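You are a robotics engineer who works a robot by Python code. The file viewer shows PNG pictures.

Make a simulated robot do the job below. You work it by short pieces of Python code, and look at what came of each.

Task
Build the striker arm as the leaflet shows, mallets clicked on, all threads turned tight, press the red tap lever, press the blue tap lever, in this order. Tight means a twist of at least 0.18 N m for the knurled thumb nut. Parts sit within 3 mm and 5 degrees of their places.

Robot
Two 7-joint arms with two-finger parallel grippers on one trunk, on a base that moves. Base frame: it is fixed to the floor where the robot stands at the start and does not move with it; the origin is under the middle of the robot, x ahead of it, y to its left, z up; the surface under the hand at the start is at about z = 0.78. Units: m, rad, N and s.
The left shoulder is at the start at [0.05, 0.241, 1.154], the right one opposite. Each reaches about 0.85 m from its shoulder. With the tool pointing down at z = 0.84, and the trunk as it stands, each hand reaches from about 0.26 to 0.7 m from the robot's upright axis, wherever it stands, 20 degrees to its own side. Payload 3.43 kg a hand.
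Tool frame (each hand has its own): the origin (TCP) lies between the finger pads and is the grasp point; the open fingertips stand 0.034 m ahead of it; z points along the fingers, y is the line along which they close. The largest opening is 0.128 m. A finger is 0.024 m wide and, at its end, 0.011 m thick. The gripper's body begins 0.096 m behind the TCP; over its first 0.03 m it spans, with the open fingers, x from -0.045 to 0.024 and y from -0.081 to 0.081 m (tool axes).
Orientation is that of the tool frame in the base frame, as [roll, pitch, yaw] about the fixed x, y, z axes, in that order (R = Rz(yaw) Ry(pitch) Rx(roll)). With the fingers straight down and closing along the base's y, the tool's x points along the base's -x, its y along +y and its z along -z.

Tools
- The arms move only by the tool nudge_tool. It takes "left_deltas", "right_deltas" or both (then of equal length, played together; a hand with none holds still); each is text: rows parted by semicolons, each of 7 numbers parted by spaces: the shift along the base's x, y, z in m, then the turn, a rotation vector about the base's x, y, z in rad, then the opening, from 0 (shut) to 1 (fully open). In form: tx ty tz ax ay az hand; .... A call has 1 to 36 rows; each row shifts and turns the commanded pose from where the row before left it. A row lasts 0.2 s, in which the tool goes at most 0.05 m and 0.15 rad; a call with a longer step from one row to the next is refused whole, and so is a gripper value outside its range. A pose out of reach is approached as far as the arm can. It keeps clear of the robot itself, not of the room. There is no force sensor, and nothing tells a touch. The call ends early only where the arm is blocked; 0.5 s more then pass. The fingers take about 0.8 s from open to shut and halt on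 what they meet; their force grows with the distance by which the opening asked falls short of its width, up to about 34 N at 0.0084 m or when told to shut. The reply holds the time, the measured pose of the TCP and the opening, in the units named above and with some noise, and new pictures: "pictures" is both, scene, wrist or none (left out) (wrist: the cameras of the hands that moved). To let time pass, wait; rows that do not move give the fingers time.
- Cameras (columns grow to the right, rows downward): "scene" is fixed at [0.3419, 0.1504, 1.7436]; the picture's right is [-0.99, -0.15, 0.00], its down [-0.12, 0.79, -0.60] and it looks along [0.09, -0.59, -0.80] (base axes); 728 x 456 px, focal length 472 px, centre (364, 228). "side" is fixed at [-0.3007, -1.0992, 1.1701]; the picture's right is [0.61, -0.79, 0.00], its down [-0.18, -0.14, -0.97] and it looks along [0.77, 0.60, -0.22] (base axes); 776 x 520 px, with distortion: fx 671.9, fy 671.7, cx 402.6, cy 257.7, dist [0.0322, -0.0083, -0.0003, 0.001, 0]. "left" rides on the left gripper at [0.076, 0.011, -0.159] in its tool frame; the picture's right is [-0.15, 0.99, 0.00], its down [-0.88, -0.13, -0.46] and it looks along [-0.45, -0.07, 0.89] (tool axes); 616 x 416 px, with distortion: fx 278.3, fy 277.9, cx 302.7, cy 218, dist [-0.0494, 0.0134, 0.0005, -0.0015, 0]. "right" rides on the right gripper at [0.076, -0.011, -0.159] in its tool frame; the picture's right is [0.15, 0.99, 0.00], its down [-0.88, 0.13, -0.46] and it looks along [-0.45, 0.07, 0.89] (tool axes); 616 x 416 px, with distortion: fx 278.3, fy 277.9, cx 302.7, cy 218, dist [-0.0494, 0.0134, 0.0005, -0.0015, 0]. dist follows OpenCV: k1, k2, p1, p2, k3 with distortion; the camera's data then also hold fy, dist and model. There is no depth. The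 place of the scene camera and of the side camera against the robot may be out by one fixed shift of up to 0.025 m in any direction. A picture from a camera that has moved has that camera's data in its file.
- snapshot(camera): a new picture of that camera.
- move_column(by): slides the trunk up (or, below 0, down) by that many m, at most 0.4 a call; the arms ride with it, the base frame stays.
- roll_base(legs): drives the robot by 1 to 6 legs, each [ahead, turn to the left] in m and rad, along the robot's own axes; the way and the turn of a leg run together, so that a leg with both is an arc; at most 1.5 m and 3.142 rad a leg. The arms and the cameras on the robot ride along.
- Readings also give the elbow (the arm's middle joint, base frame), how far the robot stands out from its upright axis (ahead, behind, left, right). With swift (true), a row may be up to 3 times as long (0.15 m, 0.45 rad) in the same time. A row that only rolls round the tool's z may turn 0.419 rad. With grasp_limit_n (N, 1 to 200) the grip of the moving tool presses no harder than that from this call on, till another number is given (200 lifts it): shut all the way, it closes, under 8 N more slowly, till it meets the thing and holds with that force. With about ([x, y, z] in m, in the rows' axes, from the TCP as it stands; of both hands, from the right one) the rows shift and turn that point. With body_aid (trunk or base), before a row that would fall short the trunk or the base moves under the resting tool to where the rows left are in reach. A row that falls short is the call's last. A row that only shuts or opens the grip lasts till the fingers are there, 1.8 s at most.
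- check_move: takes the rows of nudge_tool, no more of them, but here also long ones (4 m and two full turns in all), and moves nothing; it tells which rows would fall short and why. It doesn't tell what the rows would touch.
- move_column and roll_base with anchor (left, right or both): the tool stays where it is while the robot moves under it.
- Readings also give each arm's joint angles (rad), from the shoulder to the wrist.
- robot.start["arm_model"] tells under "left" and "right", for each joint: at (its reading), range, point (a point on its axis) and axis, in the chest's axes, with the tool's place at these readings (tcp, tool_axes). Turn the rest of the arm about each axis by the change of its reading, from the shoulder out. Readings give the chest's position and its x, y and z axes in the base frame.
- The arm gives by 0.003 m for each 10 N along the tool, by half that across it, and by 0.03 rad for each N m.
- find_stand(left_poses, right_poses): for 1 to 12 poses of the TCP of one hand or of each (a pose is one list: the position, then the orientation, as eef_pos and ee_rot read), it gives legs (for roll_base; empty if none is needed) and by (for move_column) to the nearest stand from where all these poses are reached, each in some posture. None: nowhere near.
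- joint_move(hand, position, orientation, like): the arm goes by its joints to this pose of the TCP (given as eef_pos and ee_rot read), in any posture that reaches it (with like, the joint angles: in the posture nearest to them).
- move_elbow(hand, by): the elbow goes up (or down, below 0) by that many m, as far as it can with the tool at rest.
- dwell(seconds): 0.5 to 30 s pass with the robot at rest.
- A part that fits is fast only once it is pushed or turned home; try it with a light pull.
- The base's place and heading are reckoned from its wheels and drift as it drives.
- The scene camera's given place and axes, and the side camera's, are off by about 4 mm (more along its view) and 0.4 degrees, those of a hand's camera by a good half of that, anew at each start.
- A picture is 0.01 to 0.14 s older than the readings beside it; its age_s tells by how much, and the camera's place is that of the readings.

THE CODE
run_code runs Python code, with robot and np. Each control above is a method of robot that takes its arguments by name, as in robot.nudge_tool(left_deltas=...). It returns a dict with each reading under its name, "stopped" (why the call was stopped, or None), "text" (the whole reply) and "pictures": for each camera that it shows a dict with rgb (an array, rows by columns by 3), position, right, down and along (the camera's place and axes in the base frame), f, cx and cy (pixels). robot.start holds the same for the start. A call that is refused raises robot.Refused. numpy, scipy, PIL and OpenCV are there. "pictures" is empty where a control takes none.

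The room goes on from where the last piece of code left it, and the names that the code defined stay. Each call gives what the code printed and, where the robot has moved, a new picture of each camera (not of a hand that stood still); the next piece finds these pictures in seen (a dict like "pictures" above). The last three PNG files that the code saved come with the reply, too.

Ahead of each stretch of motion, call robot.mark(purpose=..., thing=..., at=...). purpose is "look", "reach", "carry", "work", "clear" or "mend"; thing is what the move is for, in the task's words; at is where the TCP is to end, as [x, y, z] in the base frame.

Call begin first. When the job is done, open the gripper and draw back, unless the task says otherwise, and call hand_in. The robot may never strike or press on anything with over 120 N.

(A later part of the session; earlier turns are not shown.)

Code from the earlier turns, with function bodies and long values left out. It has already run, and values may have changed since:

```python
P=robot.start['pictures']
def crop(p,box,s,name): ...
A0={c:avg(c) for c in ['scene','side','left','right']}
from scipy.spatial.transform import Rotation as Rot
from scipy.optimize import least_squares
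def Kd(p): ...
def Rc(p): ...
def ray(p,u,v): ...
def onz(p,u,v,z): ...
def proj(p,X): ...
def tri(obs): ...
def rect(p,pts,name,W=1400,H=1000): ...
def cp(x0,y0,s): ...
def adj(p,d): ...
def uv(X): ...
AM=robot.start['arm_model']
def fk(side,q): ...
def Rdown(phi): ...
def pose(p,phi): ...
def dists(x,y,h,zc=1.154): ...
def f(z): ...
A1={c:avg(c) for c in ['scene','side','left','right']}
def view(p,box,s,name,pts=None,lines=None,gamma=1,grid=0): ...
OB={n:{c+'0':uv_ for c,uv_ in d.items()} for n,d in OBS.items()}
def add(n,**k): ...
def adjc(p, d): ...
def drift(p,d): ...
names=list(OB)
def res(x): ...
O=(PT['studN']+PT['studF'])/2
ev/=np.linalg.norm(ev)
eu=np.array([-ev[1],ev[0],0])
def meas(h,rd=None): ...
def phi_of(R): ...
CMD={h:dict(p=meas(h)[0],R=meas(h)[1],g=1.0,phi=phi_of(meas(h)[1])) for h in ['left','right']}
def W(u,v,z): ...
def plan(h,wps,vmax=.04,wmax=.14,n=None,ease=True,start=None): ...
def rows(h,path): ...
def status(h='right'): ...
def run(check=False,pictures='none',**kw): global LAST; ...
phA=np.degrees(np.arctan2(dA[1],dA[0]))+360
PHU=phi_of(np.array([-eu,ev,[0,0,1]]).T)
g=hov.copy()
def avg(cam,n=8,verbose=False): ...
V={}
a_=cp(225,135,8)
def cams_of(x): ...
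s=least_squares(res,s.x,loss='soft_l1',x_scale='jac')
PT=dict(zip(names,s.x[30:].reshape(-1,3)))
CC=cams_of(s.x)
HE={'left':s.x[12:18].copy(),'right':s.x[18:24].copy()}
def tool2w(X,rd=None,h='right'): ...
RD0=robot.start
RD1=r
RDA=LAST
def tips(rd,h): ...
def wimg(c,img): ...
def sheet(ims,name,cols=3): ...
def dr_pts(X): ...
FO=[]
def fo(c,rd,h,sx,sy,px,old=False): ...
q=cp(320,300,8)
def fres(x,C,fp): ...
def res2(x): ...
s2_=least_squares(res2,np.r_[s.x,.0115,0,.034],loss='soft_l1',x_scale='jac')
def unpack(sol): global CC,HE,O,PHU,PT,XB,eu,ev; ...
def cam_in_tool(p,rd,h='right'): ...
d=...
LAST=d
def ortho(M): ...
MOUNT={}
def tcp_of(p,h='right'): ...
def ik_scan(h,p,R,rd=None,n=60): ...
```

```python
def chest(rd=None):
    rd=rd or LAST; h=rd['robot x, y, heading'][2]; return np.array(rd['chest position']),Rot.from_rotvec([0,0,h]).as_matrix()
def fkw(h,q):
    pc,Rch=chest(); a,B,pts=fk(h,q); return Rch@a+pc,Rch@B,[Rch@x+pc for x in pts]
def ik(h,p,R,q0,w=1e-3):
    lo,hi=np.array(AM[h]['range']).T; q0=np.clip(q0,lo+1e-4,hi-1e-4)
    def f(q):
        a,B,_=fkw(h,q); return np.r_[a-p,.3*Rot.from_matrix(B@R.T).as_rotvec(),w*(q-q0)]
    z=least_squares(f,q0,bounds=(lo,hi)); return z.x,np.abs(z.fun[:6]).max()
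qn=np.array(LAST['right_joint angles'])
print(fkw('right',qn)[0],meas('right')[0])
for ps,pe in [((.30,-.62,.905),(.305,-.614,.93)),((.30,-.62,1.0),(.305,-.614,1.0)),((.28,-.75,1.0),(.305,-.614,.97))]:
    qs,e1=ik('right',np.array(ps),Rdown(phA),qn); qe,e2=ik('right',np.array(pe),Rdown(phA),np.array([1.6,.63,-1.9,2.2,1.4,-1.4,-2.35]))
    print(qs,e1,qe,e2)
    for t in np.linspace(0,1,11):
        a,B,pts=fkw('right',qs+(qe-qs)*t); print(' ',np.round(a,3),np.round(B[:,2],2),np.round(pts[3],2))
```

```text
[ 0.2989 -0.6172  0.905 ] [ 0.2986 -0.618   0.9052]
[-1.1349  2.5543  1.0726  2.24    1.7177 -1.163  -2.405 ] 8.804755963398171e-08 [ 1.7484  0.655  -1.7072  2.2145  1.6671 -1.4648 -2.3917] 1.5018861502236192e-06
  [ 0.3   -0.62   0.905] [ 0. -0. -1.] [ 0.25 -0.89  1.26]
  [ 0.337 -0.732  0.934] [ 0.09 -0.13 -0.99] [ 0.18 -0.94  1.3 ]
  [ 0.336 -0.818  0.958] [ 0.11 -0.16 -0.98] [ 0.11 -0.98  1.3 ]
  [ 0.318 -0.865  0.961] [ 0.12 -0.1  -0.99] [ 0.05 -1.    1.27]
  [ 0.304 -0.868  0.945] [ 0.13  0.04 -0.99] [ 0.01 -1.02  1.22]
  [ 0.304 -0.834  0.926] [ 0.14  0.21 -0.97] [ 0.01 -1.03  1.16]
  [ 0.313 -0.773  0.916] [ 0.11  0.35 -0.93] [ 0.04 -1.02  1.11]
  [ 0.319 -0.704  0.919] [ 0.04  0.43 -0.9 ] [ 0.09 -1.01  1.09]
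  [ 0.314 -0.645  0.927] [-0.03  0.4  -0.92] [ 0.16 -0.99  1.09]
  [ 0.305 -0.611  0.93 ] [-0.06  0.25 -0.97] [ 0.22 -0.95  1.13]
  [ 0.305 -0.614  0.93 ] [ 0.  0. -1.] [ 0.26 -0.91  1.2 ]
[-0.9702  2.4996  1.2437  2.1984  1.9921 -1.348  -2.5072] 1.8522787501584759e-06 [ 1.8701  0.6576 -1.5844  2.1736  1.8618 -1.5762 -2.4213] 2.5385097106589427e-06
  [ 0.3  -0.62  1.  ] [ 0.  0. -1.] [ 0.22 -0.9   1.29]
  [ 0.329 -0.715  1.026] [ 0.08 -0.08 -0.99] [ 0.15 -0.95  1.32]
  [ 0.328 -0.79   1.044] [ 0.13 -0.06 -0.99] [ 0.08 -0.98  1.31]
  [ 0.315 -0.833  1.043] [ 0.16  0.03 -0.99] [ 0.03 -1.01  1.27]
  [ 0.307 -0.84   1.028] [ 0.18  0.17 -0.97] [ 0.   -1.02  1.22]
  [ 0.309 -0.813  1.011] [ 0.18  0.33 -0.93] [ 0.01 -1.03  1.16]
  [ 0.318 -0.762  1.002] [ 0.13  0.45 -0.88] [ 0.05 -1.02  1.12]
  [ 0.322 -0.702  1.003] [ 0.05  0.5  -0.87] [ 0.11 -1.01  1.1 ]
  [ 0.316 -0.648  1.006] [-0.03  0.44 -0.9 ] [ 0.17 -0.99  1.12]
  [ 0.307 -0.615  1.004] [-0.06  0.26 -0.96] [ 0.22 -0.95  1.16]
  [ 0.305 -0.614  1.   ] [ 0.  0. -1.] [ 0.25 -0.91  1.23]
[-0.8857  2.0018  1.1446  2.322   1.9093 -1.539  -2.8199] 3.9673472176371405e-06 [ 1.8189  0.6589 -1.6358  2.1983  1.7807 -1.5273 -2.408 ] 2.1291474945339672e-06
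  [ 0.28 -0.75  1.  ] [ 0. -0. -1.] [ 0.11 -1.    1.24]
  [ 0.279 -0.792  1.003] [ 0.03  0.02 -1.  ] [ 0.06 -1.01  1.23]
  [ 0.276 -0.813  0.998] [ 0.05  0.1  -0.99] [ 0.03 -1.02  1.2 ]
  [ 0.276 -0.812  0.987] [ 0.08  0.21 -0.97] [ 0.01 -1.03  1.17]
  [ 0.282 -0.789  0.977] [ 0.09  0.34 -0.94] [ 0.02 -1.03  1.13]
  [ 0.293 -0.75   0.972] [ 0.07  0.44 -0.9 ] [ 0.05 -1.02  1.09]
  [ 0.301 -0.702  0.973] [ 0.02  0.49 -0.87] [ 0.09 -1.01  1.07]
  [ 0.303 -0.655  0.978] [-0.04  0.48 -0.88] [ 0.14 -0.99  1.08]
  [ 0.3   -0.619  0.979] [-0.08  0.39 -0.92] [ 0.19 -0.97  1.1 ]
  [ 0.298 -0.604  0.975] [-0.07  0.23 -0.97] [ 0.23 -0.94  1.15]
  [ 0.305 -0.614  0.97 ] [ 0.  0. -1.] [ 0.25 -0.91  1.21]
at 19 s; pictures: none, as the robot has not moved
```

```python
cA=np.mean([PT['solA%d'%i] for i in (1,2,3,4)],0); dA=PT['solA1']+PT['solA4']-PT['solA2']-PT['solA3']; dA[2]=0; dA/=np.linalg.norm(dA)
phA=np.degrees(np.arctan2(dA[1],dA[0]))+360; hov=cA+dA*.0225; hov[2]=.98; print(hov,phA)
pr=plan('right',[(np.array([.29,-.72,.985]),phA,.06)])
run(check=True,right=pr)
qe,e2=ik('right',hov,Rdown(phA),np.array([1.7,.63,-1.8,2.2,1.6,-1.4,-2.4])); print(qe,e2)
robot.mark(purpose='mend',thing='solenoid (change of arm posture, shoulder at its limit)',at=list(map(float,hov)))
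run(right=pr)
ps=pose(hov,phA)
try:
    LAST=robot.joint_move(hand='right',position=ps[:3],orientation=ps[3:],like=list(map(float,qe)))
    CMD['right'].update(p=hov.copy(),R=Rdown(phA),phi=phA); print(LAST['stopped']); status()
except robot.Refused as e: print('refused',e)
```

```text
[ 0.306  -0.6146  0.98  ] 401.23819016984476
5 rows: every row is in reach
[ 1.8643  0.6589 -1.6489  2.1886  1.8191 -1.5214 -2.42  ] 1.3551640322129188e-06
!! {"right joints allow a turn about the tool's z of": [5.934, -0.175]}
t 20.6 right pos [ 0.2895 -0.7201  0.9844] uv [-0.209  -0.096   0.9844] err mm [-0.5 -0.1 -0.6] rot err [0.0034 0.0016 0.0023] gap 0.06 q [-0.836, 2.154, 1.023, 2.307, 1.92, -1.386, -2.758] chest [-0.0186, -0.4737, 1.1515]
None
t 25.9 right pos [ 0.3045 -0.6145  0.9798] uv [-0.105  -0.1197  0.9798] err mm [-1.5  0.1 -0.2] rot err [ 0.0031 -0.0026  0.0003] gap 0.06 q [1.801, 0.661, -1.592, 2.192, 1.787, -1.56, -2.405] chest [-0.0173, -0.4744, 1.1559]
at 26 s; pictures: scene, right, side
```

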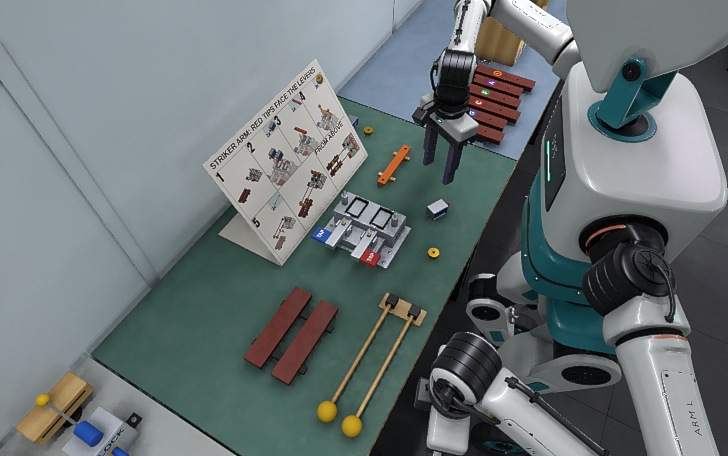

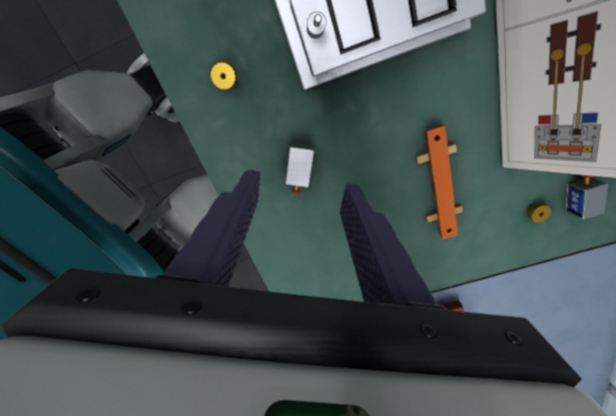

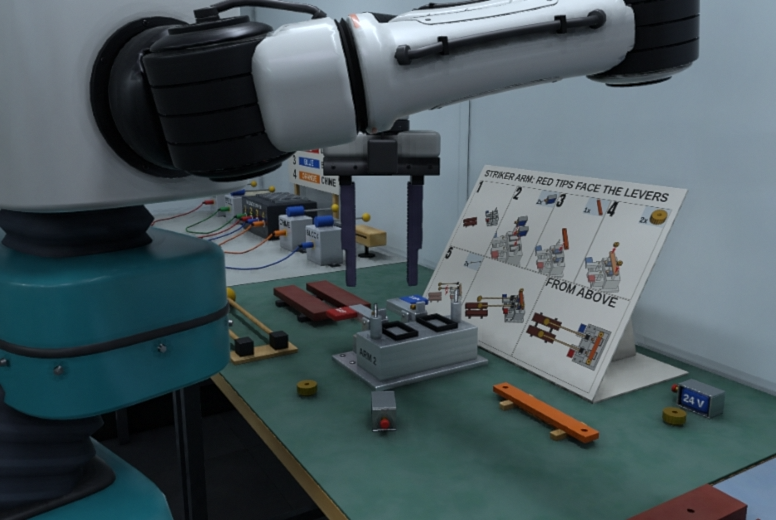

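```python
RD={'hA':RDA}
def grab(k,side=True):
    V[k]=avg('right',8); RD[k]=LAST
    if side: V[k+'_side']=avg('side',6)
    t,R=tcp_of(V[k]); t2,R2=meas('right'); print(k,'cam-tcp minus reading',np.round((t-t2)*1e3,2),np.round(Rot.from_matrix(R@R2.T).as_rotvec(),4))
    return adjc(V[k],HE['right'])
p=grab('hA2')
allp=np.array(list(PT.values()))
view(p,(200,0,400,210),5.5,'a.png',allp)
view(p,(405,90,616,250),6,'b.png',allp)
g=hov.copy(); g[2]=.828
run(check=True,right=[(g,phA,.3),(g+[0,0,.09],phA,.2),(W(-.06,-.07,.95),325,.2),(W(-.022,-.034,.93),PHU,.2),(W(-.022,-.034,.885),PHU,.2),(W(-.022,-.034,.95),PHU,.2),(W(-.32,.226,.9),PHU,.2),(W(-.32,.226,.828),PHU,.2)])
```

```text
hA2 cam-tcp minus reading [1.25 1.4  0.3 ] [-0.0015  0.0002 -0.0005]
8 rows: every row is in reach
at 26 s; pictures: scene, side, a.png, b.png
```

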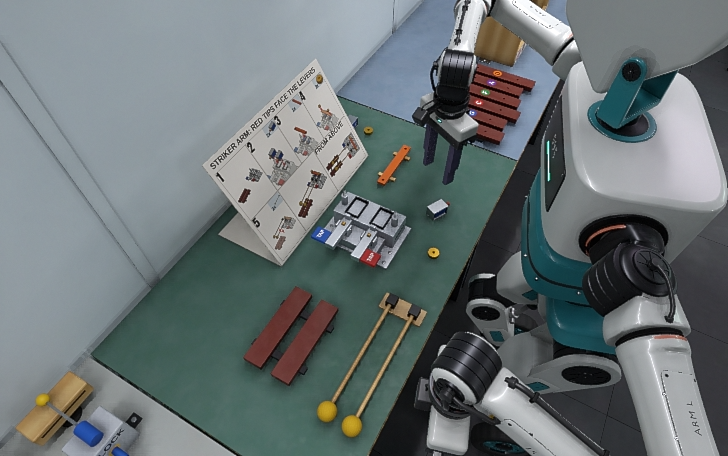

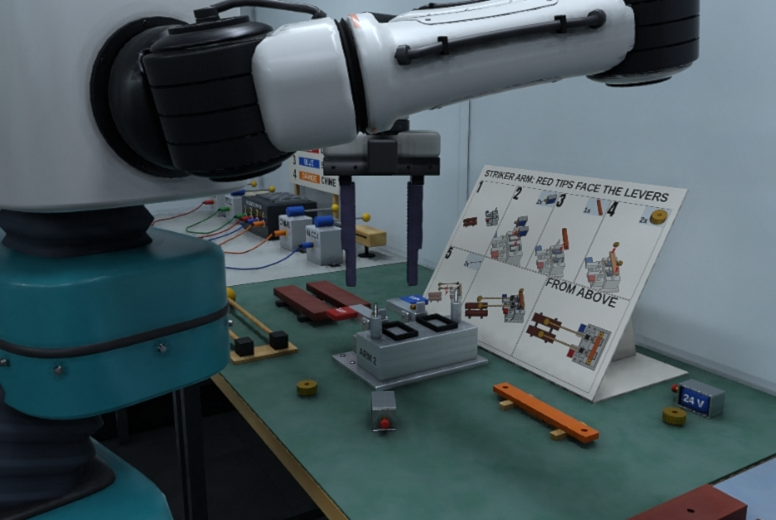

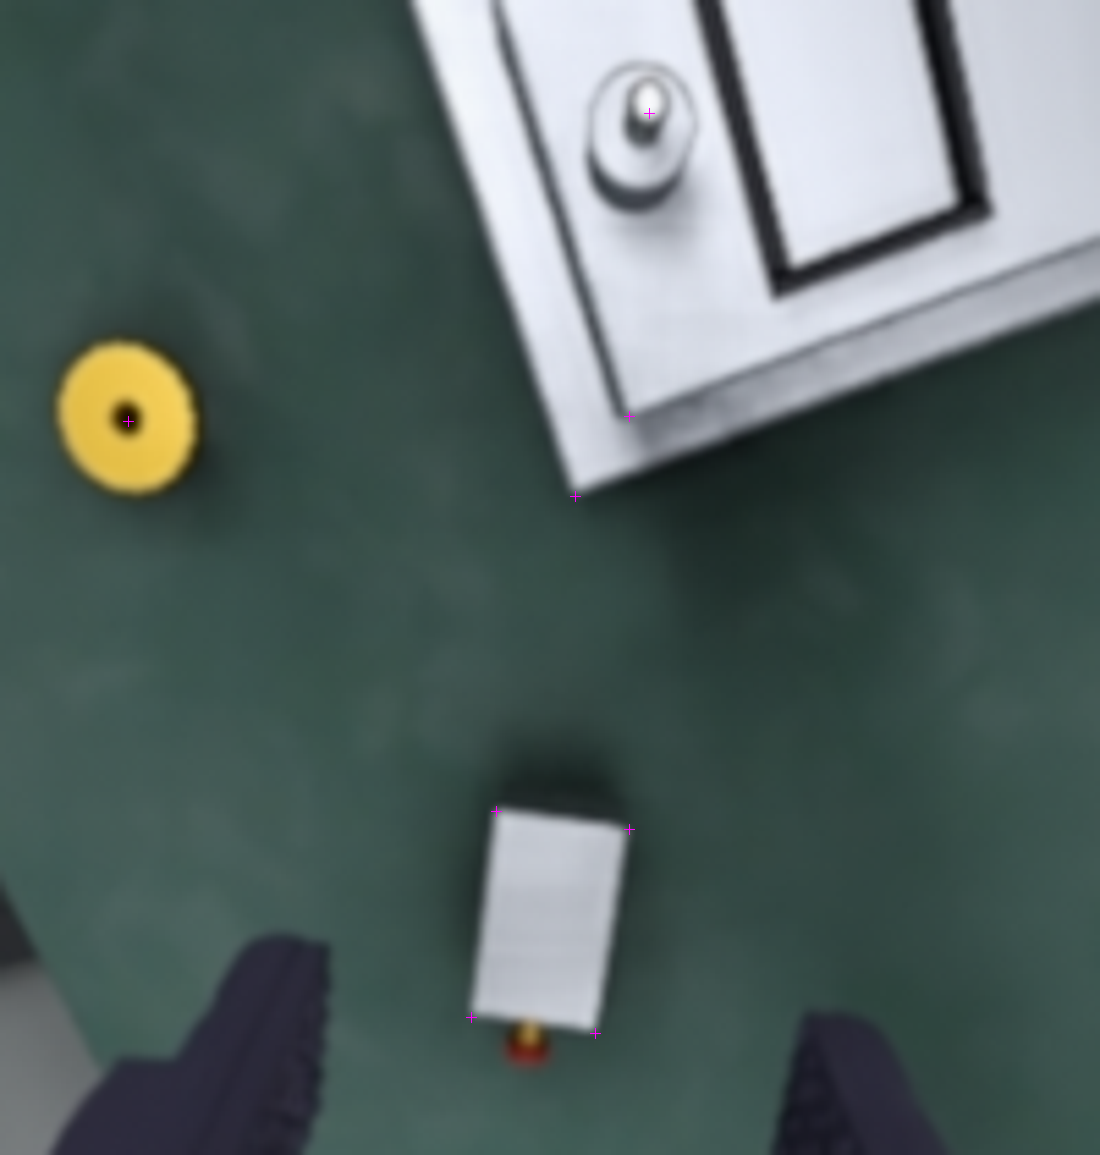

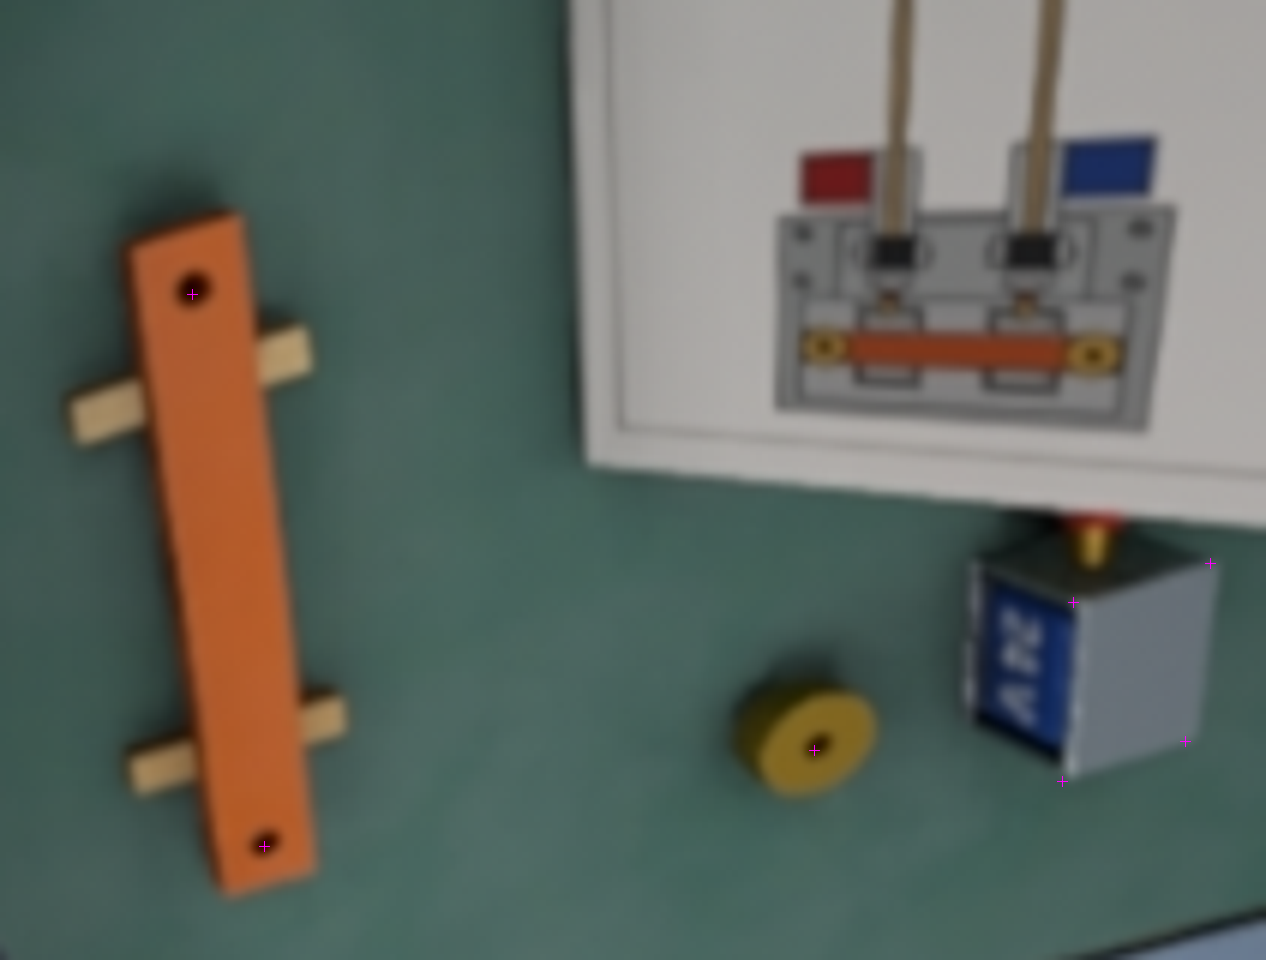

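```python
a2=cp(200,0,5.5); b2=cp(405,90,6)
add('nutA',hA2=a2(126,418)); add('plNB',hA2=a2(575,494)); add('bkNB',hA2=a2(631,414)); add('studN',hA2=a2(650,96))
add('solA4',hA2=a2(497,806)); add('solA1',hA2=a2(630,826)); add('solA2',hA2=a2(596,1031)); add('solA3',hA2=a2(470,1015))
add('barN',hA2=b2(194,289)); add('barF',hA2=b2(265,843)); add('nutB',hA2=b2(818,745))
add('solB_NF',hA2=b2(1082,600)); add('solB_NR',hA2=b2(1068,779)); add('solB_FF',hA2=b2(1219,560)); add('solB_FR',hA2=b2(1196,739))
HV=['hA','hA2']
def mk(sg):
    a=np.arcsin(.146)*sg; t=np.arccos(.8906); rt=np.array([np.sin(a),np.cos(a),0]); rad=np.array([np.cos(a),-np.sin(a),0])
    al=-rad*np.sin(t)+np.array([0,0,np.cos(t)]); return np.array([.0763,-.0113*sg,-.1592]),np.array([rt,np.cross(al,rt),al]).T
MOUNT={'right':mk(1),'left':mk(-1)}
PIC={id(RD0):A0,id(RD1):A1,id(RDA):{'right':V['hA']}}
def fres(x,C,fp):
    out=[]; d=x[27:30]; c0=np.array([.43,-.55,0])
    for c,rd,h,sx,sy,px,old in FO:
        t,R=tcp_of(PIC[id(rd)][h],h)
        X=(t+R@[sx*fp[0],sy*(rd[h+'_finger_gap']/2+fp[1]),fp[2]])[None]
        if old: X=(X-c0)@Rot.from_rotvec([0,0,d[2]]).as_matrix().T+c0+[d[0],d[1],0]
        out.append(proj(C[c],X)[0]-px)
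    return np.array(out)
sol=least_squares(res2,XB,loss='soft_l1',x_scale='jac'); unpack(sol)
for k in HV: print(tcp_of(V[k])[0],RD[k]['right_eef_pos'])
print(CMD['right']['p'])
```

```text
[[ 0.0001 -0.0002 -0.0003 -0.0019  0.003   0.0035]
 [ 0.      0.0007  0.0005 -0.0022  0.0005 -0.002 ]
 [ 0.001   0.0026  0.0025 -0.0099  0.0005  0.0028]
 [ 0.0011 -0.0006  0.0058 -0.0029  0.0018  0.0016]] [ 0.0046  0.0042 -0.0126  0.0133 -0.0083 -0.0079] [0.0115 0.0006 0.0326] 6.892856094433029 1.0526323840176355
scene0 [0.0083 0.0065] [0.2717 0.3327]
side0 [0.0447 0.0701] [0.3271 0.2586]
left0 [-0.2473  0.1276] [0.4484 0.3507]
left1 [ 0.3511 -0.0392] [0.4321 0.5248]
right0 [0.105  0.0109] [0.2963 0.4589]
right1 [-0.1494 -0.0489] [0.3077 0.3611]
hA [0.1968 0.0199] [0.414  0.1322]
hA2 [-0.0387  0.1046] [0.1273 0.1614]
[[ 0.2  0.1  0.1 -0.1 -0.2 -0.9  0.1 -0.3 -0.1  0.  -2.8 -2.5 -0.4 -0.2  0.5 -0.2 -0.6  0.3  0.  -0.2  0.1]
 [ 0.1 -0.5 -0.3 -0.2 -0.1  0.2 -0.3  0.1 -0.3 -0.4  0.7  0.  -0.1 -0.  -1.1 -0.3 -0.3  0.3 -0.   0.1 -0.3]]
[ 0.4544 -0.5583  0.    ] 249.00752862485712
nutA [ 0.2914 -0.499   0.7955] [-0.003  -0.1734  0.7955]
nutB [ 0.5035 -0.9031  0.7951] [-0.3043  0.1693  0.7951]
barN [ 0.4379 -0.7115  0.7971] [-0.1489  0.0395  0.7971]
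barF [ 0.3892 -0.8379  0.797 ] [-0.2844  0.0393  0.797 ]
plNB [ 0.3498 -0.5681  0.788 ] [-0.0466 -0.0942  0.788 ]
plNF [ 0.3985 -0.4423  0.7869] [ 0.0883 -0.0937  0.7869]
bkNB [ 0.3661 -0.5628  0.8386] [-0.0358 -0.0807  0.8386]
bkNF [ 0.3899 -0.5001  0.8376] [ 0.0313 -0.0811  0.8376]
bkFB [ 0.5174 -0.6215  0.8385] [-0.0364  0.0815  0.8385]
bkFF [ 0.5417 -0.5573  0.8393] [0.0323 0.0812 0.8393]
pegR [ 0.4447 -0.488   0.8528] [ 0.0622 -0.0342  0.8528]
pegB [ 0.5084 -0.5122  0.8524] [0.0624 0.034  0.8524]
head1 [ 0.4217 -0.0819  0.801 ] [ 0.4331 -0.2012  0.801 ]
head2 [ 0.4728 -0.1012  0.8007] [ 0.4334 -0.1465  0.8007]
solA1 [ 0.3167 -0.6243  0.8104] [-0.1109 -0.1048  0.8104]
solA2 [ 0.2815 -0.6551  0.8101] [-0.1523 -0.1267  0.8101]
solA3 [ 0.2629 -0.6339  0.8104] [-0.1392 -0.1516  0.8104]
solA4 [ 0.2981 -0.6031  0.8111] [-0.0978 -0.1298  0.8111]
studN [ 0.3911 -0.5338  0.8878] [ 0.0002 -0.0678  0.8878]
studF [ 0.5176 -0.5828  0.8878] [-0.0002  0.0678  0.8878]
redO [ 0.4236 -0.4088  0.845 ] [ 0.1286 -0.0823  0.845 ]
bluO [ 0.5787 -0.469   0.8459] [0.1279 0.0841 0.8459]
solB_NR [ 0.5394 -0.9339  0.8113] [-0.3202  0.2139  0.8113]
solB_NF [ 0.5556 -0.8917  0.809 ] [-0.275   0.2139  0.809 ]
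solB_FR [ 0.5657 -0.9432  0.8106] [-0.3194  0.2418  0.8106]
solB_FF [ 0.5814 -0.9011  0.8098] [-0.2746  0.2414  0.8098]
hub1 [ 0.3248 -0.3333  0.8105] [ 0.1637 -0.2016  0.8105]
hub2 [ 0.375  -0.3532  0.8097] [ 0.1631 -0.1475  0.8097]
[ 0.2991 -0.6168  0.9048] [0.2986, -0.6181, 0.9051]
[ 0.3064 -0.6134  0.9803] [0.3045, -0.6145, 0.9798]
[ 0.306  -0.6146  0.98  ]
at 26 s; pictures: none, as the robot has not moved
```

```python
def toolpts(k,X):
    t,R=tcp_of(V[k]); return t+np.atleast_2d(X)@R.T
def box(x0,x1,y0,y1,z0,z1):
    c=lambda i,j,k:[(x0,x1)[i],(y0,y1)[j],(z0,z1)[k]]
    return [np.array([c(0,0,k),c(1,0,k),c(1,1,k),c(0,1,k),c(0,0,k)]) for k in(0,1)]+[np.array([c(i,j,0),c(i,j,1)]) for i in(0,1) for j in(0,1)]
ims=[]
for k,bx,gp in [('hA2',(310,120,450,300),.03),('hA',(310,100,450,360),.0325)]:
    Ls=[toolpts(k,l) for l in box(-.012,.012,gp,gp+.011,-.096,.034)+box(-.012,.012,-gp-.011,-gp,-.096,.034)+box(-.045,.024,-.081,.081,-.096,-.126)]
    ims.append(view(wimg(CC['side0'],V[k+'_side']),bx,4.5,None,toolpts(k,[[0,0,-.236],[0,0,-.181]]),Ls,gamma=.6))
sheet(ims,'a.png',2)
```

```text
at 26 s; pictures: a.png
```

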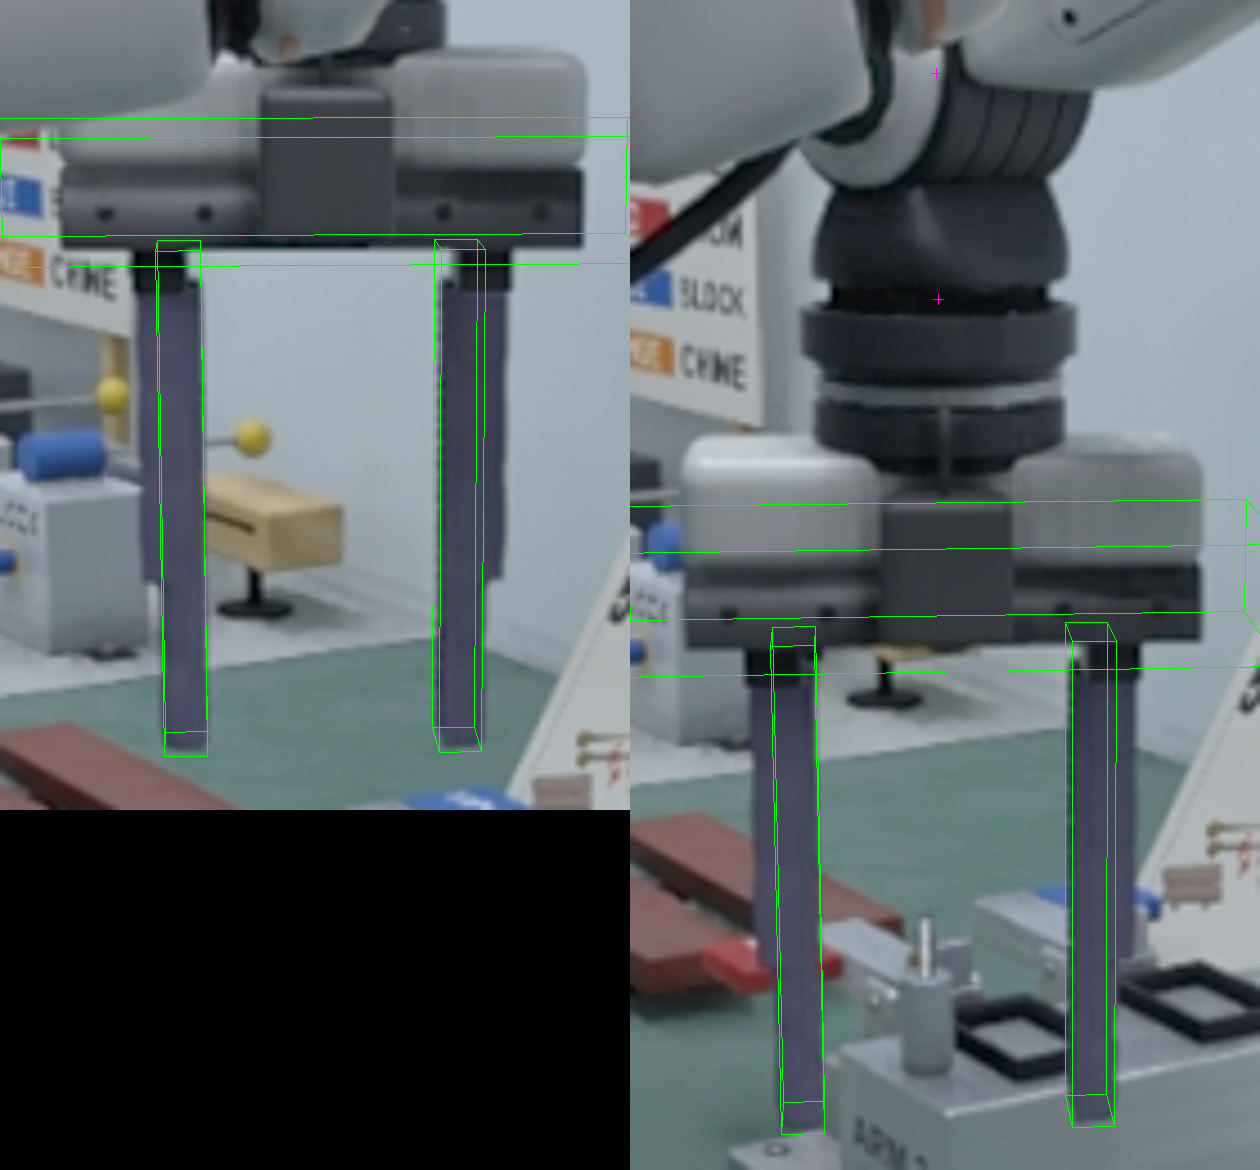

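```python
cA=np.mean([PT['solA%d'%i] for i in (1,2,3,4)],0); dA=PT['solA1']+PT['solA4']-PT['solA2']-PT['solA3']; dA[2]=0; dA/=np.linalg.norm(dA)
phA=np.degrees(np.arctan2(dA[1],dA[0]))+360; g=cA+dA*.0228-[.0002,.0008,0]; g[2]=.827; print(g,phA)
def hold(h,gap,n=1): c=CMD[h]; return [(c['p'].copy(),c['phi'],gap/.128)]*n
def setgap(path,gap): return [(p,f,gap/.128) for p,f,_ in path]
robot.mark(purpose='reach',thing='solenoid',at=list(map(float,g)))
run(right=setgap(plan('right',[(g,phA,.048)],vmax=.03),.048))
p=grab('gA0')
view(p,(255,140,355,260),8,'a.png',np.array([PT['solA%d'%i] for i in (1,2,3,4)]))
view(wimg(CC['side0'],V['gA0_side']),(345,370,425,445),10,'b.png',gamma=.7)
```

```text
[ 0.3068 -0.6149  0.827 ] 401.2055205415862
!! {"right joints allow a turn about the tool's z of": [5.585, -0.524]}
t 27.5 right pos [ 0.3072 -0.6129  0.8442] uv [-0.1037 -0.1178  0.8442] err mm [ 0.4  2.  17.2] rot err [0.0149 0.0051 0.0009] gap 0.0477 q [1.545, 0.641, -1.812, 2.162, 1.417, -1.354, -2.398] chest [-0.0199, -0.4744, 1.153]
gA0 cam-tcp minus reading [ 1.77  0.86 -1.24] [0.0013 0.0027 0.0005]
at 28 s; pictures: scene, right, side, a.png, b.png
```

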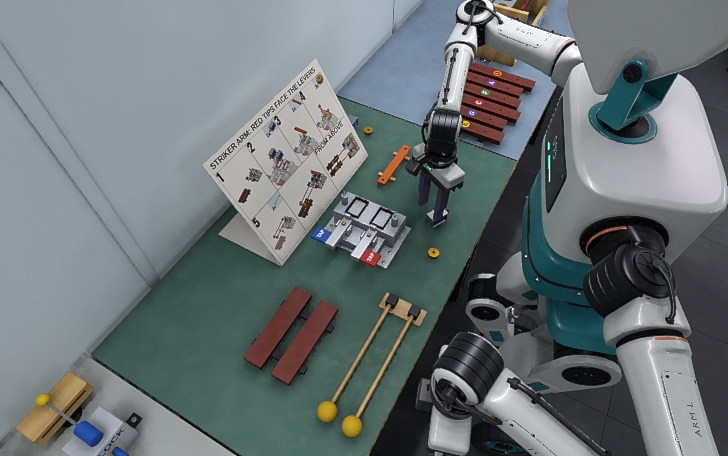

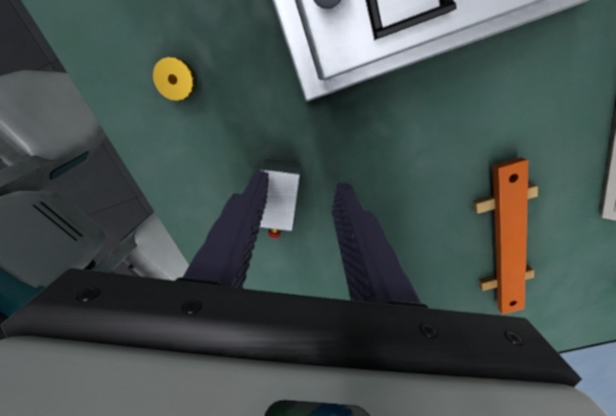

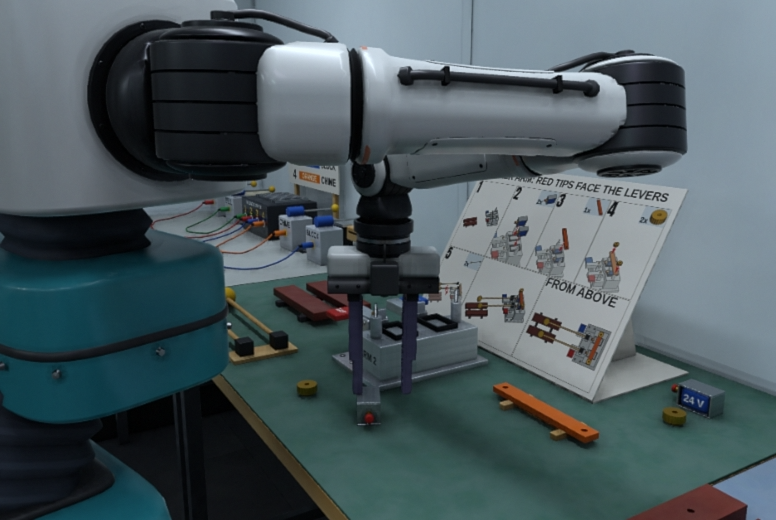

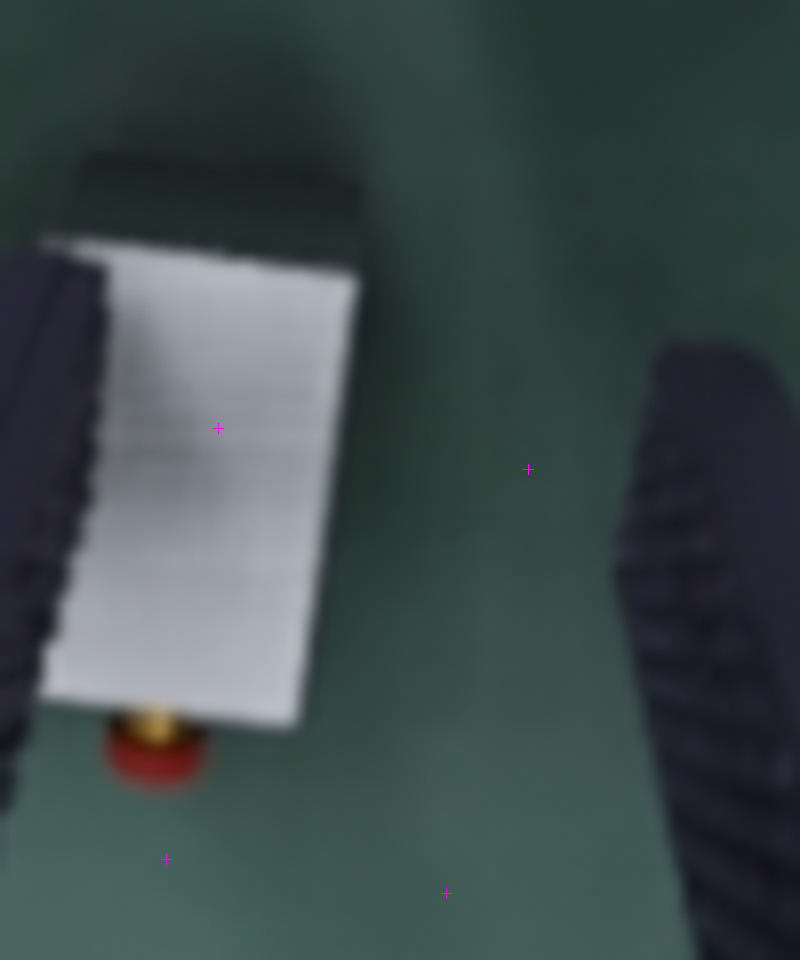

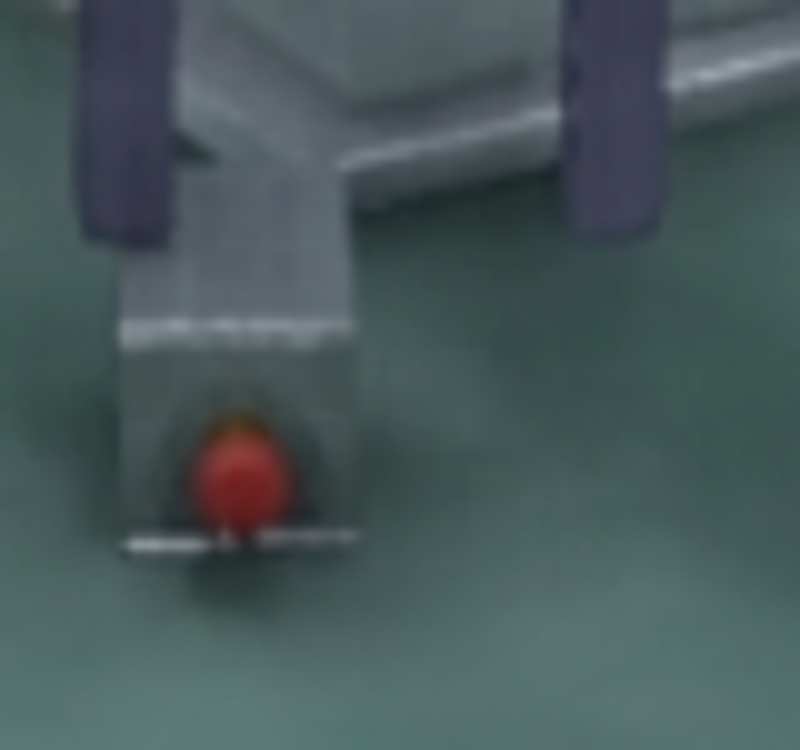

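```python
q=cp(255,140,8)
for nm,px in [('solA1',(361,275)),('solA2',(298,728)),('solA3',(40,697)),('solA4',(42,236))]:
    X=onz(p,*q(*px),.8105); print(nm,X,X-PT[nm]); PT[nm+'n']=X
print(proj(p,PT['nutA']),proj(p,PT['plNB']),proj(p,PT['barN']))
cA=np.mean([PT['solA%dn'%i] for i in (1,2,3,4)],0); dA=PT['solA1n']+PT['solA4n']-PT['solA2n']-PT['solA3n']; dA[2]=0; dA/=np.linalg.norm(dA)
ph=np.degrees(np.arctan2(dA[1],dA[0]))+360; g=cA+dA*.0228-[.0005,.0008,0]; g[2]=.827; print(g,ph)
c=CMD['right']['p'].copy()
robot.mark(purpose='mend',thing='solenoid',at=list(map(float,g)))
path=[(c+[0,0,z],phA,.048/.128) for z in (.007,.014,.020,.026)]
path+=[(c+(g-c)*f+[0,0,.029],phA,.056/.128) for f in (.15,.5,.85,1)]
run(right=path)
p=grab('gA1')
view(p,(255,140,355,260),8,'a.png',np.array([PT['solA%dn'%i] for i in (1,2,3,4)]))
```

```text
solA1 [ 0.3171 -0.6006  0.8105] [0.0004 0.0237 0.0001]
solA2 [ 0.2829 -0.6311  0.8105] [0.0014 0.024  0.0004]
solA3 [ 0.2662 -0.6127  0.8105] [0.0033 0.0213 0.0001]
solA4 [ 0.2983 -0.5801  0.8105] [ 0.0001  0.023  -0.0006]
[[170.9248  79.0866]] [[305.5675 101.1616]] [[514.5745 178.6619]]
[ 0.3071 -0.5912  0.827 ] 403.60492064415587
!! {"right joints allow a turn about the tool's z of": [5.411, -0.698]}
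t 29.4 right pos [ 0.3067 -0.5912  0.8569] uv [-0.0836 -0.1261  0.8569] err mm [-0.4 -0.   0.9] rot err [-0.0046  0.0013  0.0008] gap 0.056 q [1.574, 0.55, -1.796, 2.147, 1.452, -1.388, -2.323] chest [-0.0185, -0.4741, 1.1551]
gA1 cam-tcp minus reading [ 0.34  2.66 -0.36] [ 0.0005  0.0007 -0.0022]
at 29 s; pictures: scene, right, side, a.png
```

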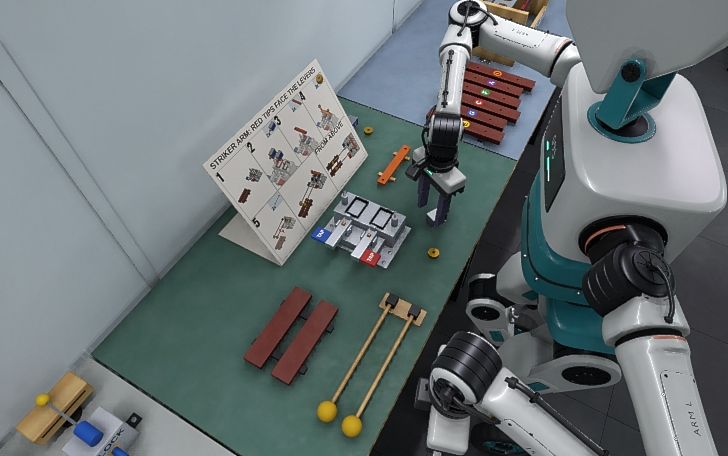

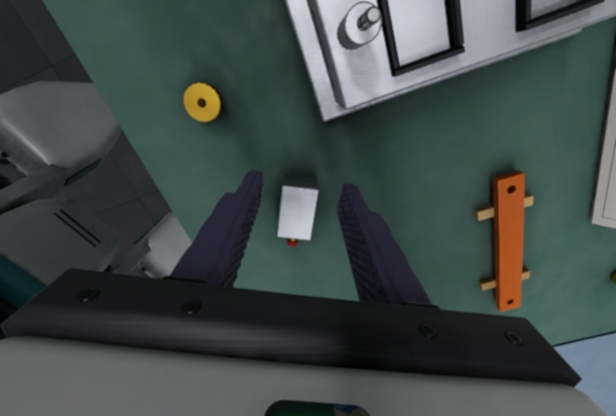

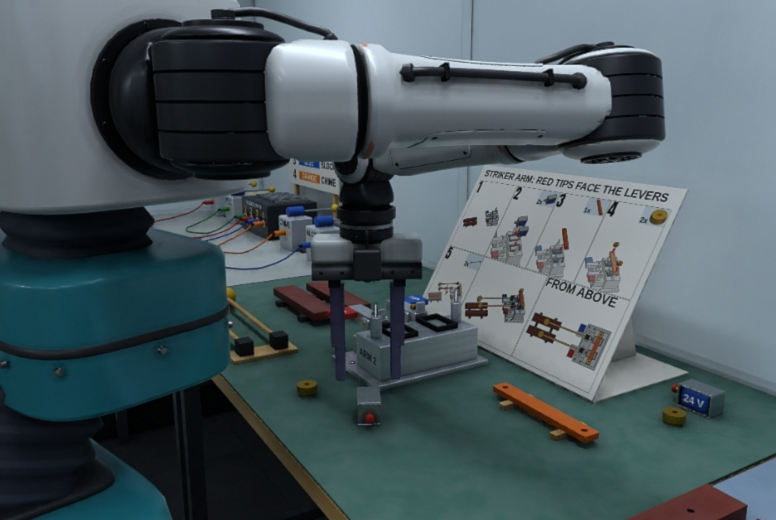

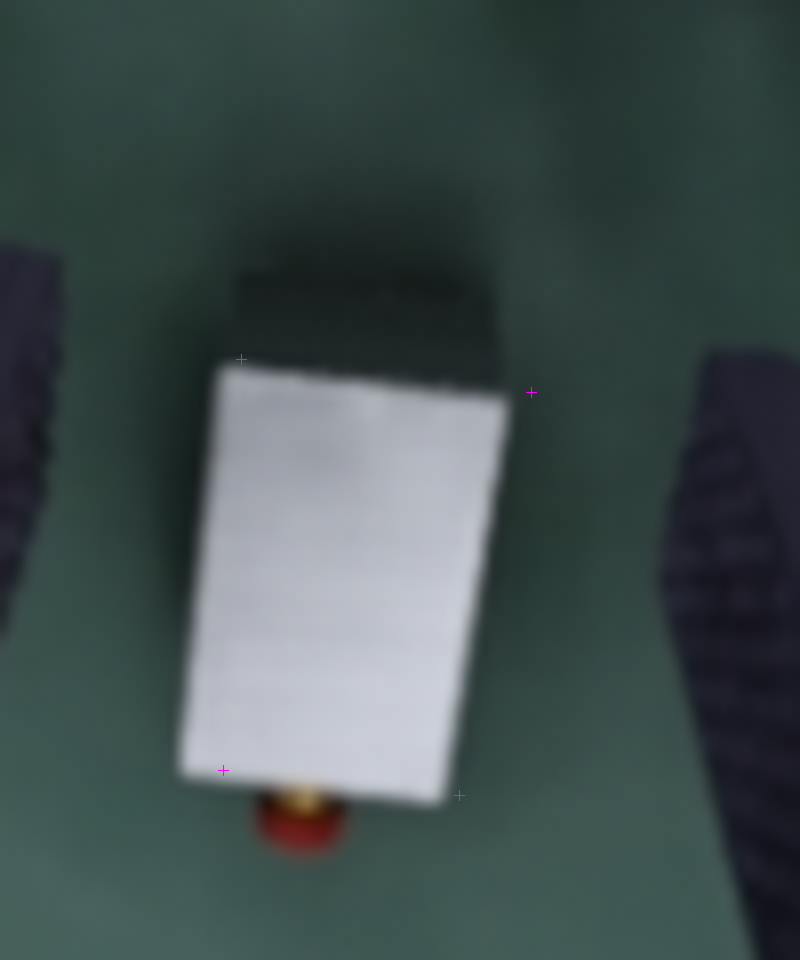

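```python
from scipy.ndimage import map_coordinates, gaussian_filter1d
def camtool(k=None,img=None):
    p=dict(V[k]) if k else dict(img); p['position']=MOUNT['right'][0]; p['right'],p['down'],p['along']=MOUNT['right'][1].T
    return adjc(p,HE['right'])
def gray(p,w=(1/3,1/3,1/3)): return p.get('rgbf',p['rgb']).astype(float)@np.array(w)
def edge_find(G,x,n,pol,rng=3.):
    ts=np.arange(-rng-1,rng+1.001,.1); tg=np.array([-n[1],n[0]])
    prof=np.mean([map_coordinates(G,[(x[1]+ts*n[1]+o*tg[1]),(x[0]+ts*n[0]+o*tg[0])],order=3,mode='nearest',prefilter=False) for o in(-.7,0,.7)],0)
    d=np.gradient(prof,ts); d=d*pol if pol else np.abs(d); m=np.abs(ts)<=rng
    i=np.argmax(np.where(m,d,-1e9))
    if abs(ts[i])>rng-.15: return None,0
    lo=hi=i
    while lo>0 and d[lo-1]>.5*d[i] and d[lo-1]<=d[lo]+1e-9: lo-=1
    while hi<len(d)-1 and d[hi+1]>.5*d[i] and d[hi+1]<=d[hi]+1e-9: hi+=1
    w=d[lo:hi+1]-.5*d[i]; return (ts[lo:hi+1]*w).sum()/max(w.sum(),1e-9),d[i]
def fit_edges(model,x0,sig=None,rngs=(4,2.5,2),minc=3,verbose=True):
    """model(x)-> list of (cam, grayimg, pts Nx3, polarity); polarity +1: brighter to the right of travel (image coords, y down)"""
    x=np.array(x0,float); x0=x.copy()
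    for rng in rngs:
        M=model(x); T=[]
        for cam,G,pts,pol in M:
            px=proj(cam,pts); tg=np.gradient(px,axis=0); tg/=np.linalg.norm(tg,axis=1)[:,None]; nn=np.c_[-tg[:,1],tg[:,0]]
            ok=np.zeros(len(px),bool); tgt=px.copy()
            for i in range(len(px)):
                if not(2<px[i,0]<G.shape[1]-3 and 2<px[i,1]<G.shape[0]-3): continue
                t,c=edge_find(G,px[i],nn[i],pol,rng)
                if t is not None and c>minc: ok[i]=True; tgt[i]=px[i]+t*nn[i]
            T.append((tgt,nn,ok))
        def parts(x): return [((proj(cam,pts)-t)*nn).sum(1)[ok] for (cam,G,pts,pol),(t,nn,ok) in zip(model(x),T)]
        def f(x):
            r=np.concatenate(parts(x))/.25
            return r if sig is None else np.r_[r,(x-x0)/np.array(sig)]
        z=least_squares(f,x,loss='soft_l1',x_scale='jac'); x=z.x
    if verbose: print('  edges (n,mean,sd):',[(len(r),round(float(r.mean()),2),round(float(r.std()),2)) if len(r) else None for r in parts(x)])
    return x
def seg(a,b,n=10,f0=.12,f1=.88): return np.array(a,float)+np.outer(np.linspace(f0,f1,n),np.array(b,float)-np.array(a,float))
def Rz(a): return Rot.from_rotvec([0,0,a]).as_matrix()
def sol_top(x): # tool frame: centre x,y,z(top), yaw, L, W
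    L_,W_=x[4]/2,x[5]/2
    return np.array([[L_,-W_,0],[L_,W_,0],[-L_,W_,0],[-L_,-W_,0]])@Rz(x[3]).T+x[:3]
def sol_model(k):
    cam=camtool(k); G=gray(cam)
    def m(x):
        c=sol_top(x); return [(cam,G,seg(c[i],c[(i+1)%4]),1) for i in range(4)]
    return m
for k in ['hA','hA2','gA1']:
    t,R=tcp_of(V[k]); c0=R.T@((cA if k=='gA1' else np.mean([PT['solA%d'%i] for i in (1,2,3,4)],0))-t)
    x=fit_edges(sol_model(k),np.r_[c0,0,.046,.028],[.01,.01,1e-5,.2,.01,.01],rngs=(5,3,2)); print(k,x,'world',t+R@x[:3])
view(camtool('gA1'),(255,140,355,260),8,'a.png',None,[sol_top(x)[[0,1,2,3,0]]])
```

```text
edges (n,mean,sd): [(10, 0.0, 0.03), (10, -0.0, 0.06), (10, 0.0, 0.08), (10, 0.0, 0.03)]
hA [-0.0151  0.0026  0.0943 -0.0008  0.046   0.0279] world [ 0.2898 -0.6291  0.8105]
  edges (n,mean,sd): [(10, 0.0, 0.04), (10, 0.0, 0.04), (10, -0.0, 0.09), (10, -0.0, 0.04)]
hA2 [-0.0232  0.0008  0.1697 -0.0078  0.0463  0.0281] world [ 0.2898 -0.6289  0.8105]
  edges (n,mean,sd): [(10, -0.0, 0.06), (10, -0.0, 0.04), (10, 0.0, 0.09), (10, -0.0, 0.05)]
gA1 [-0.0244  0.0001  0.0461 -0.0174  0.0459  0.0278] world [ 0.2886 -0.6048  0.8105]
at 29 s; pictures: a.png
```

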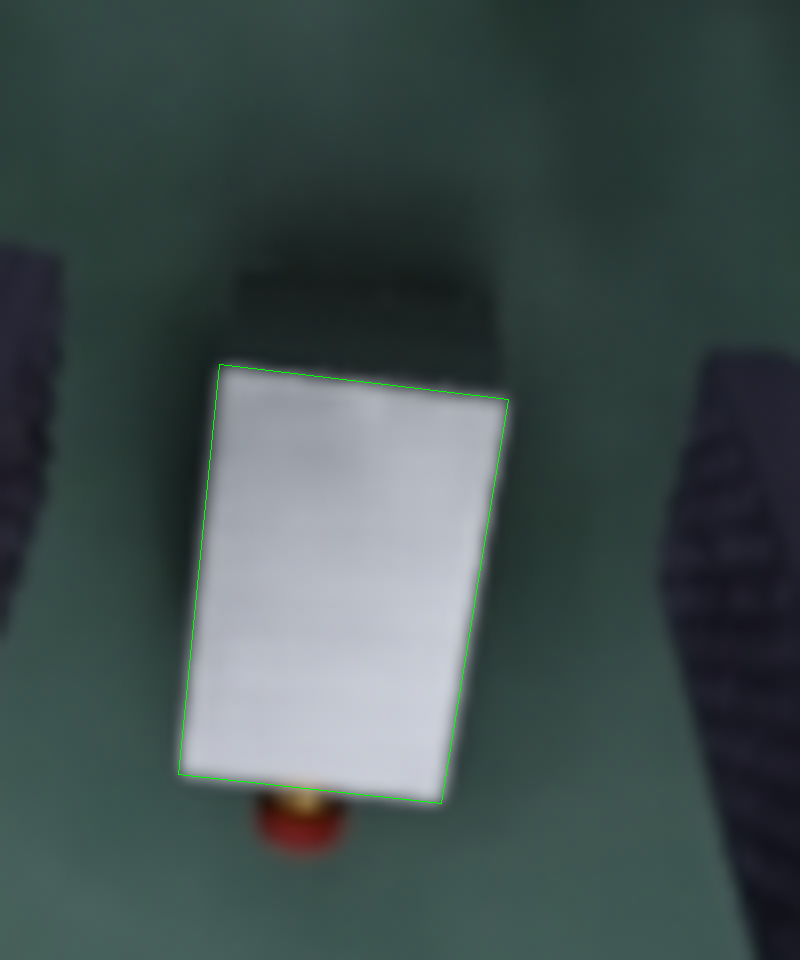

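```python
c=CMD['right']; g=c['p']+c['R']@[-.0016,.0001,0]; g[2]=.827; ph=c['phi']+1.0
robot.mark(purpose='reach',thing='solenoid',at=list(map(float,g)))
run(right=plan('right',[(g,ph,.056)],vmax=.007))
p=grab('gA2',False)
t,R=tcp_of(V['gA2']); x=fit_edges(sol_model('gA2'),[-.0228,0,t[2]-.8105,0,.0458,.0277],[.01,.01,1e-5,.2,.01,.01]); print(x)
if abs(x[1])<.002 and abs(x[0]+.0228)<.002:
    run(right=hold('right',0)); p=grab('gA3')
    view(p,(255,140,355,260),8,'a.png')
```

```text
!! {"right joints allow a turn about the tool's z of": [5.585, -0.698]}
t 30.9 right pos [ 0.3056 -0.5917  0.8263] uv [-0.0845 -0.1269  0.8263] err mm [-0.4  0.6 -0.7] rot err [-0.0031  0.004   0.0004] gap 0.056 q [1.518, 0.543, -1.841, 2.128, 1.374, -1.347, -2.339] chest [-0.0186, -0.4741, 1.1551]
gA2 cam-tcp minus reading [-0.87 -0.77  0.58] [-0.0017  0.     -0.0005]
  edges (n,mean,sd): [(10, -0.0, 0.11), (10, -0.0, 0.05), (10, 0.01, 0.14), (10, -0.0, 0.05)]
[-0.0218  0.      0.0164  0.0021  0.0458  0.0277]
!! {"right joints allow a turn about the tool's z of": [5.585, -0.698]}
t 31.9 right pos [ 0.3056 -0.5916  0.8263] uv [-0.0844 -0.127   0.8263] err mm [-0.4  0.7 -0.7] rot err [-0.0045  0.0026  0.0004] gap 0.0274 q [1.517, 0.543, -1.841, 2.128, 1.374, -1.349, -2.337] chest [-0.0185, -0.4741, 1.1551]
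gA3 cam-tcp minus reading [-0.89 -0.7   0.6 ] [-0.0004  0.0014 -0.0007]
at 32 s; pictures: scene, right, side, a.png
```

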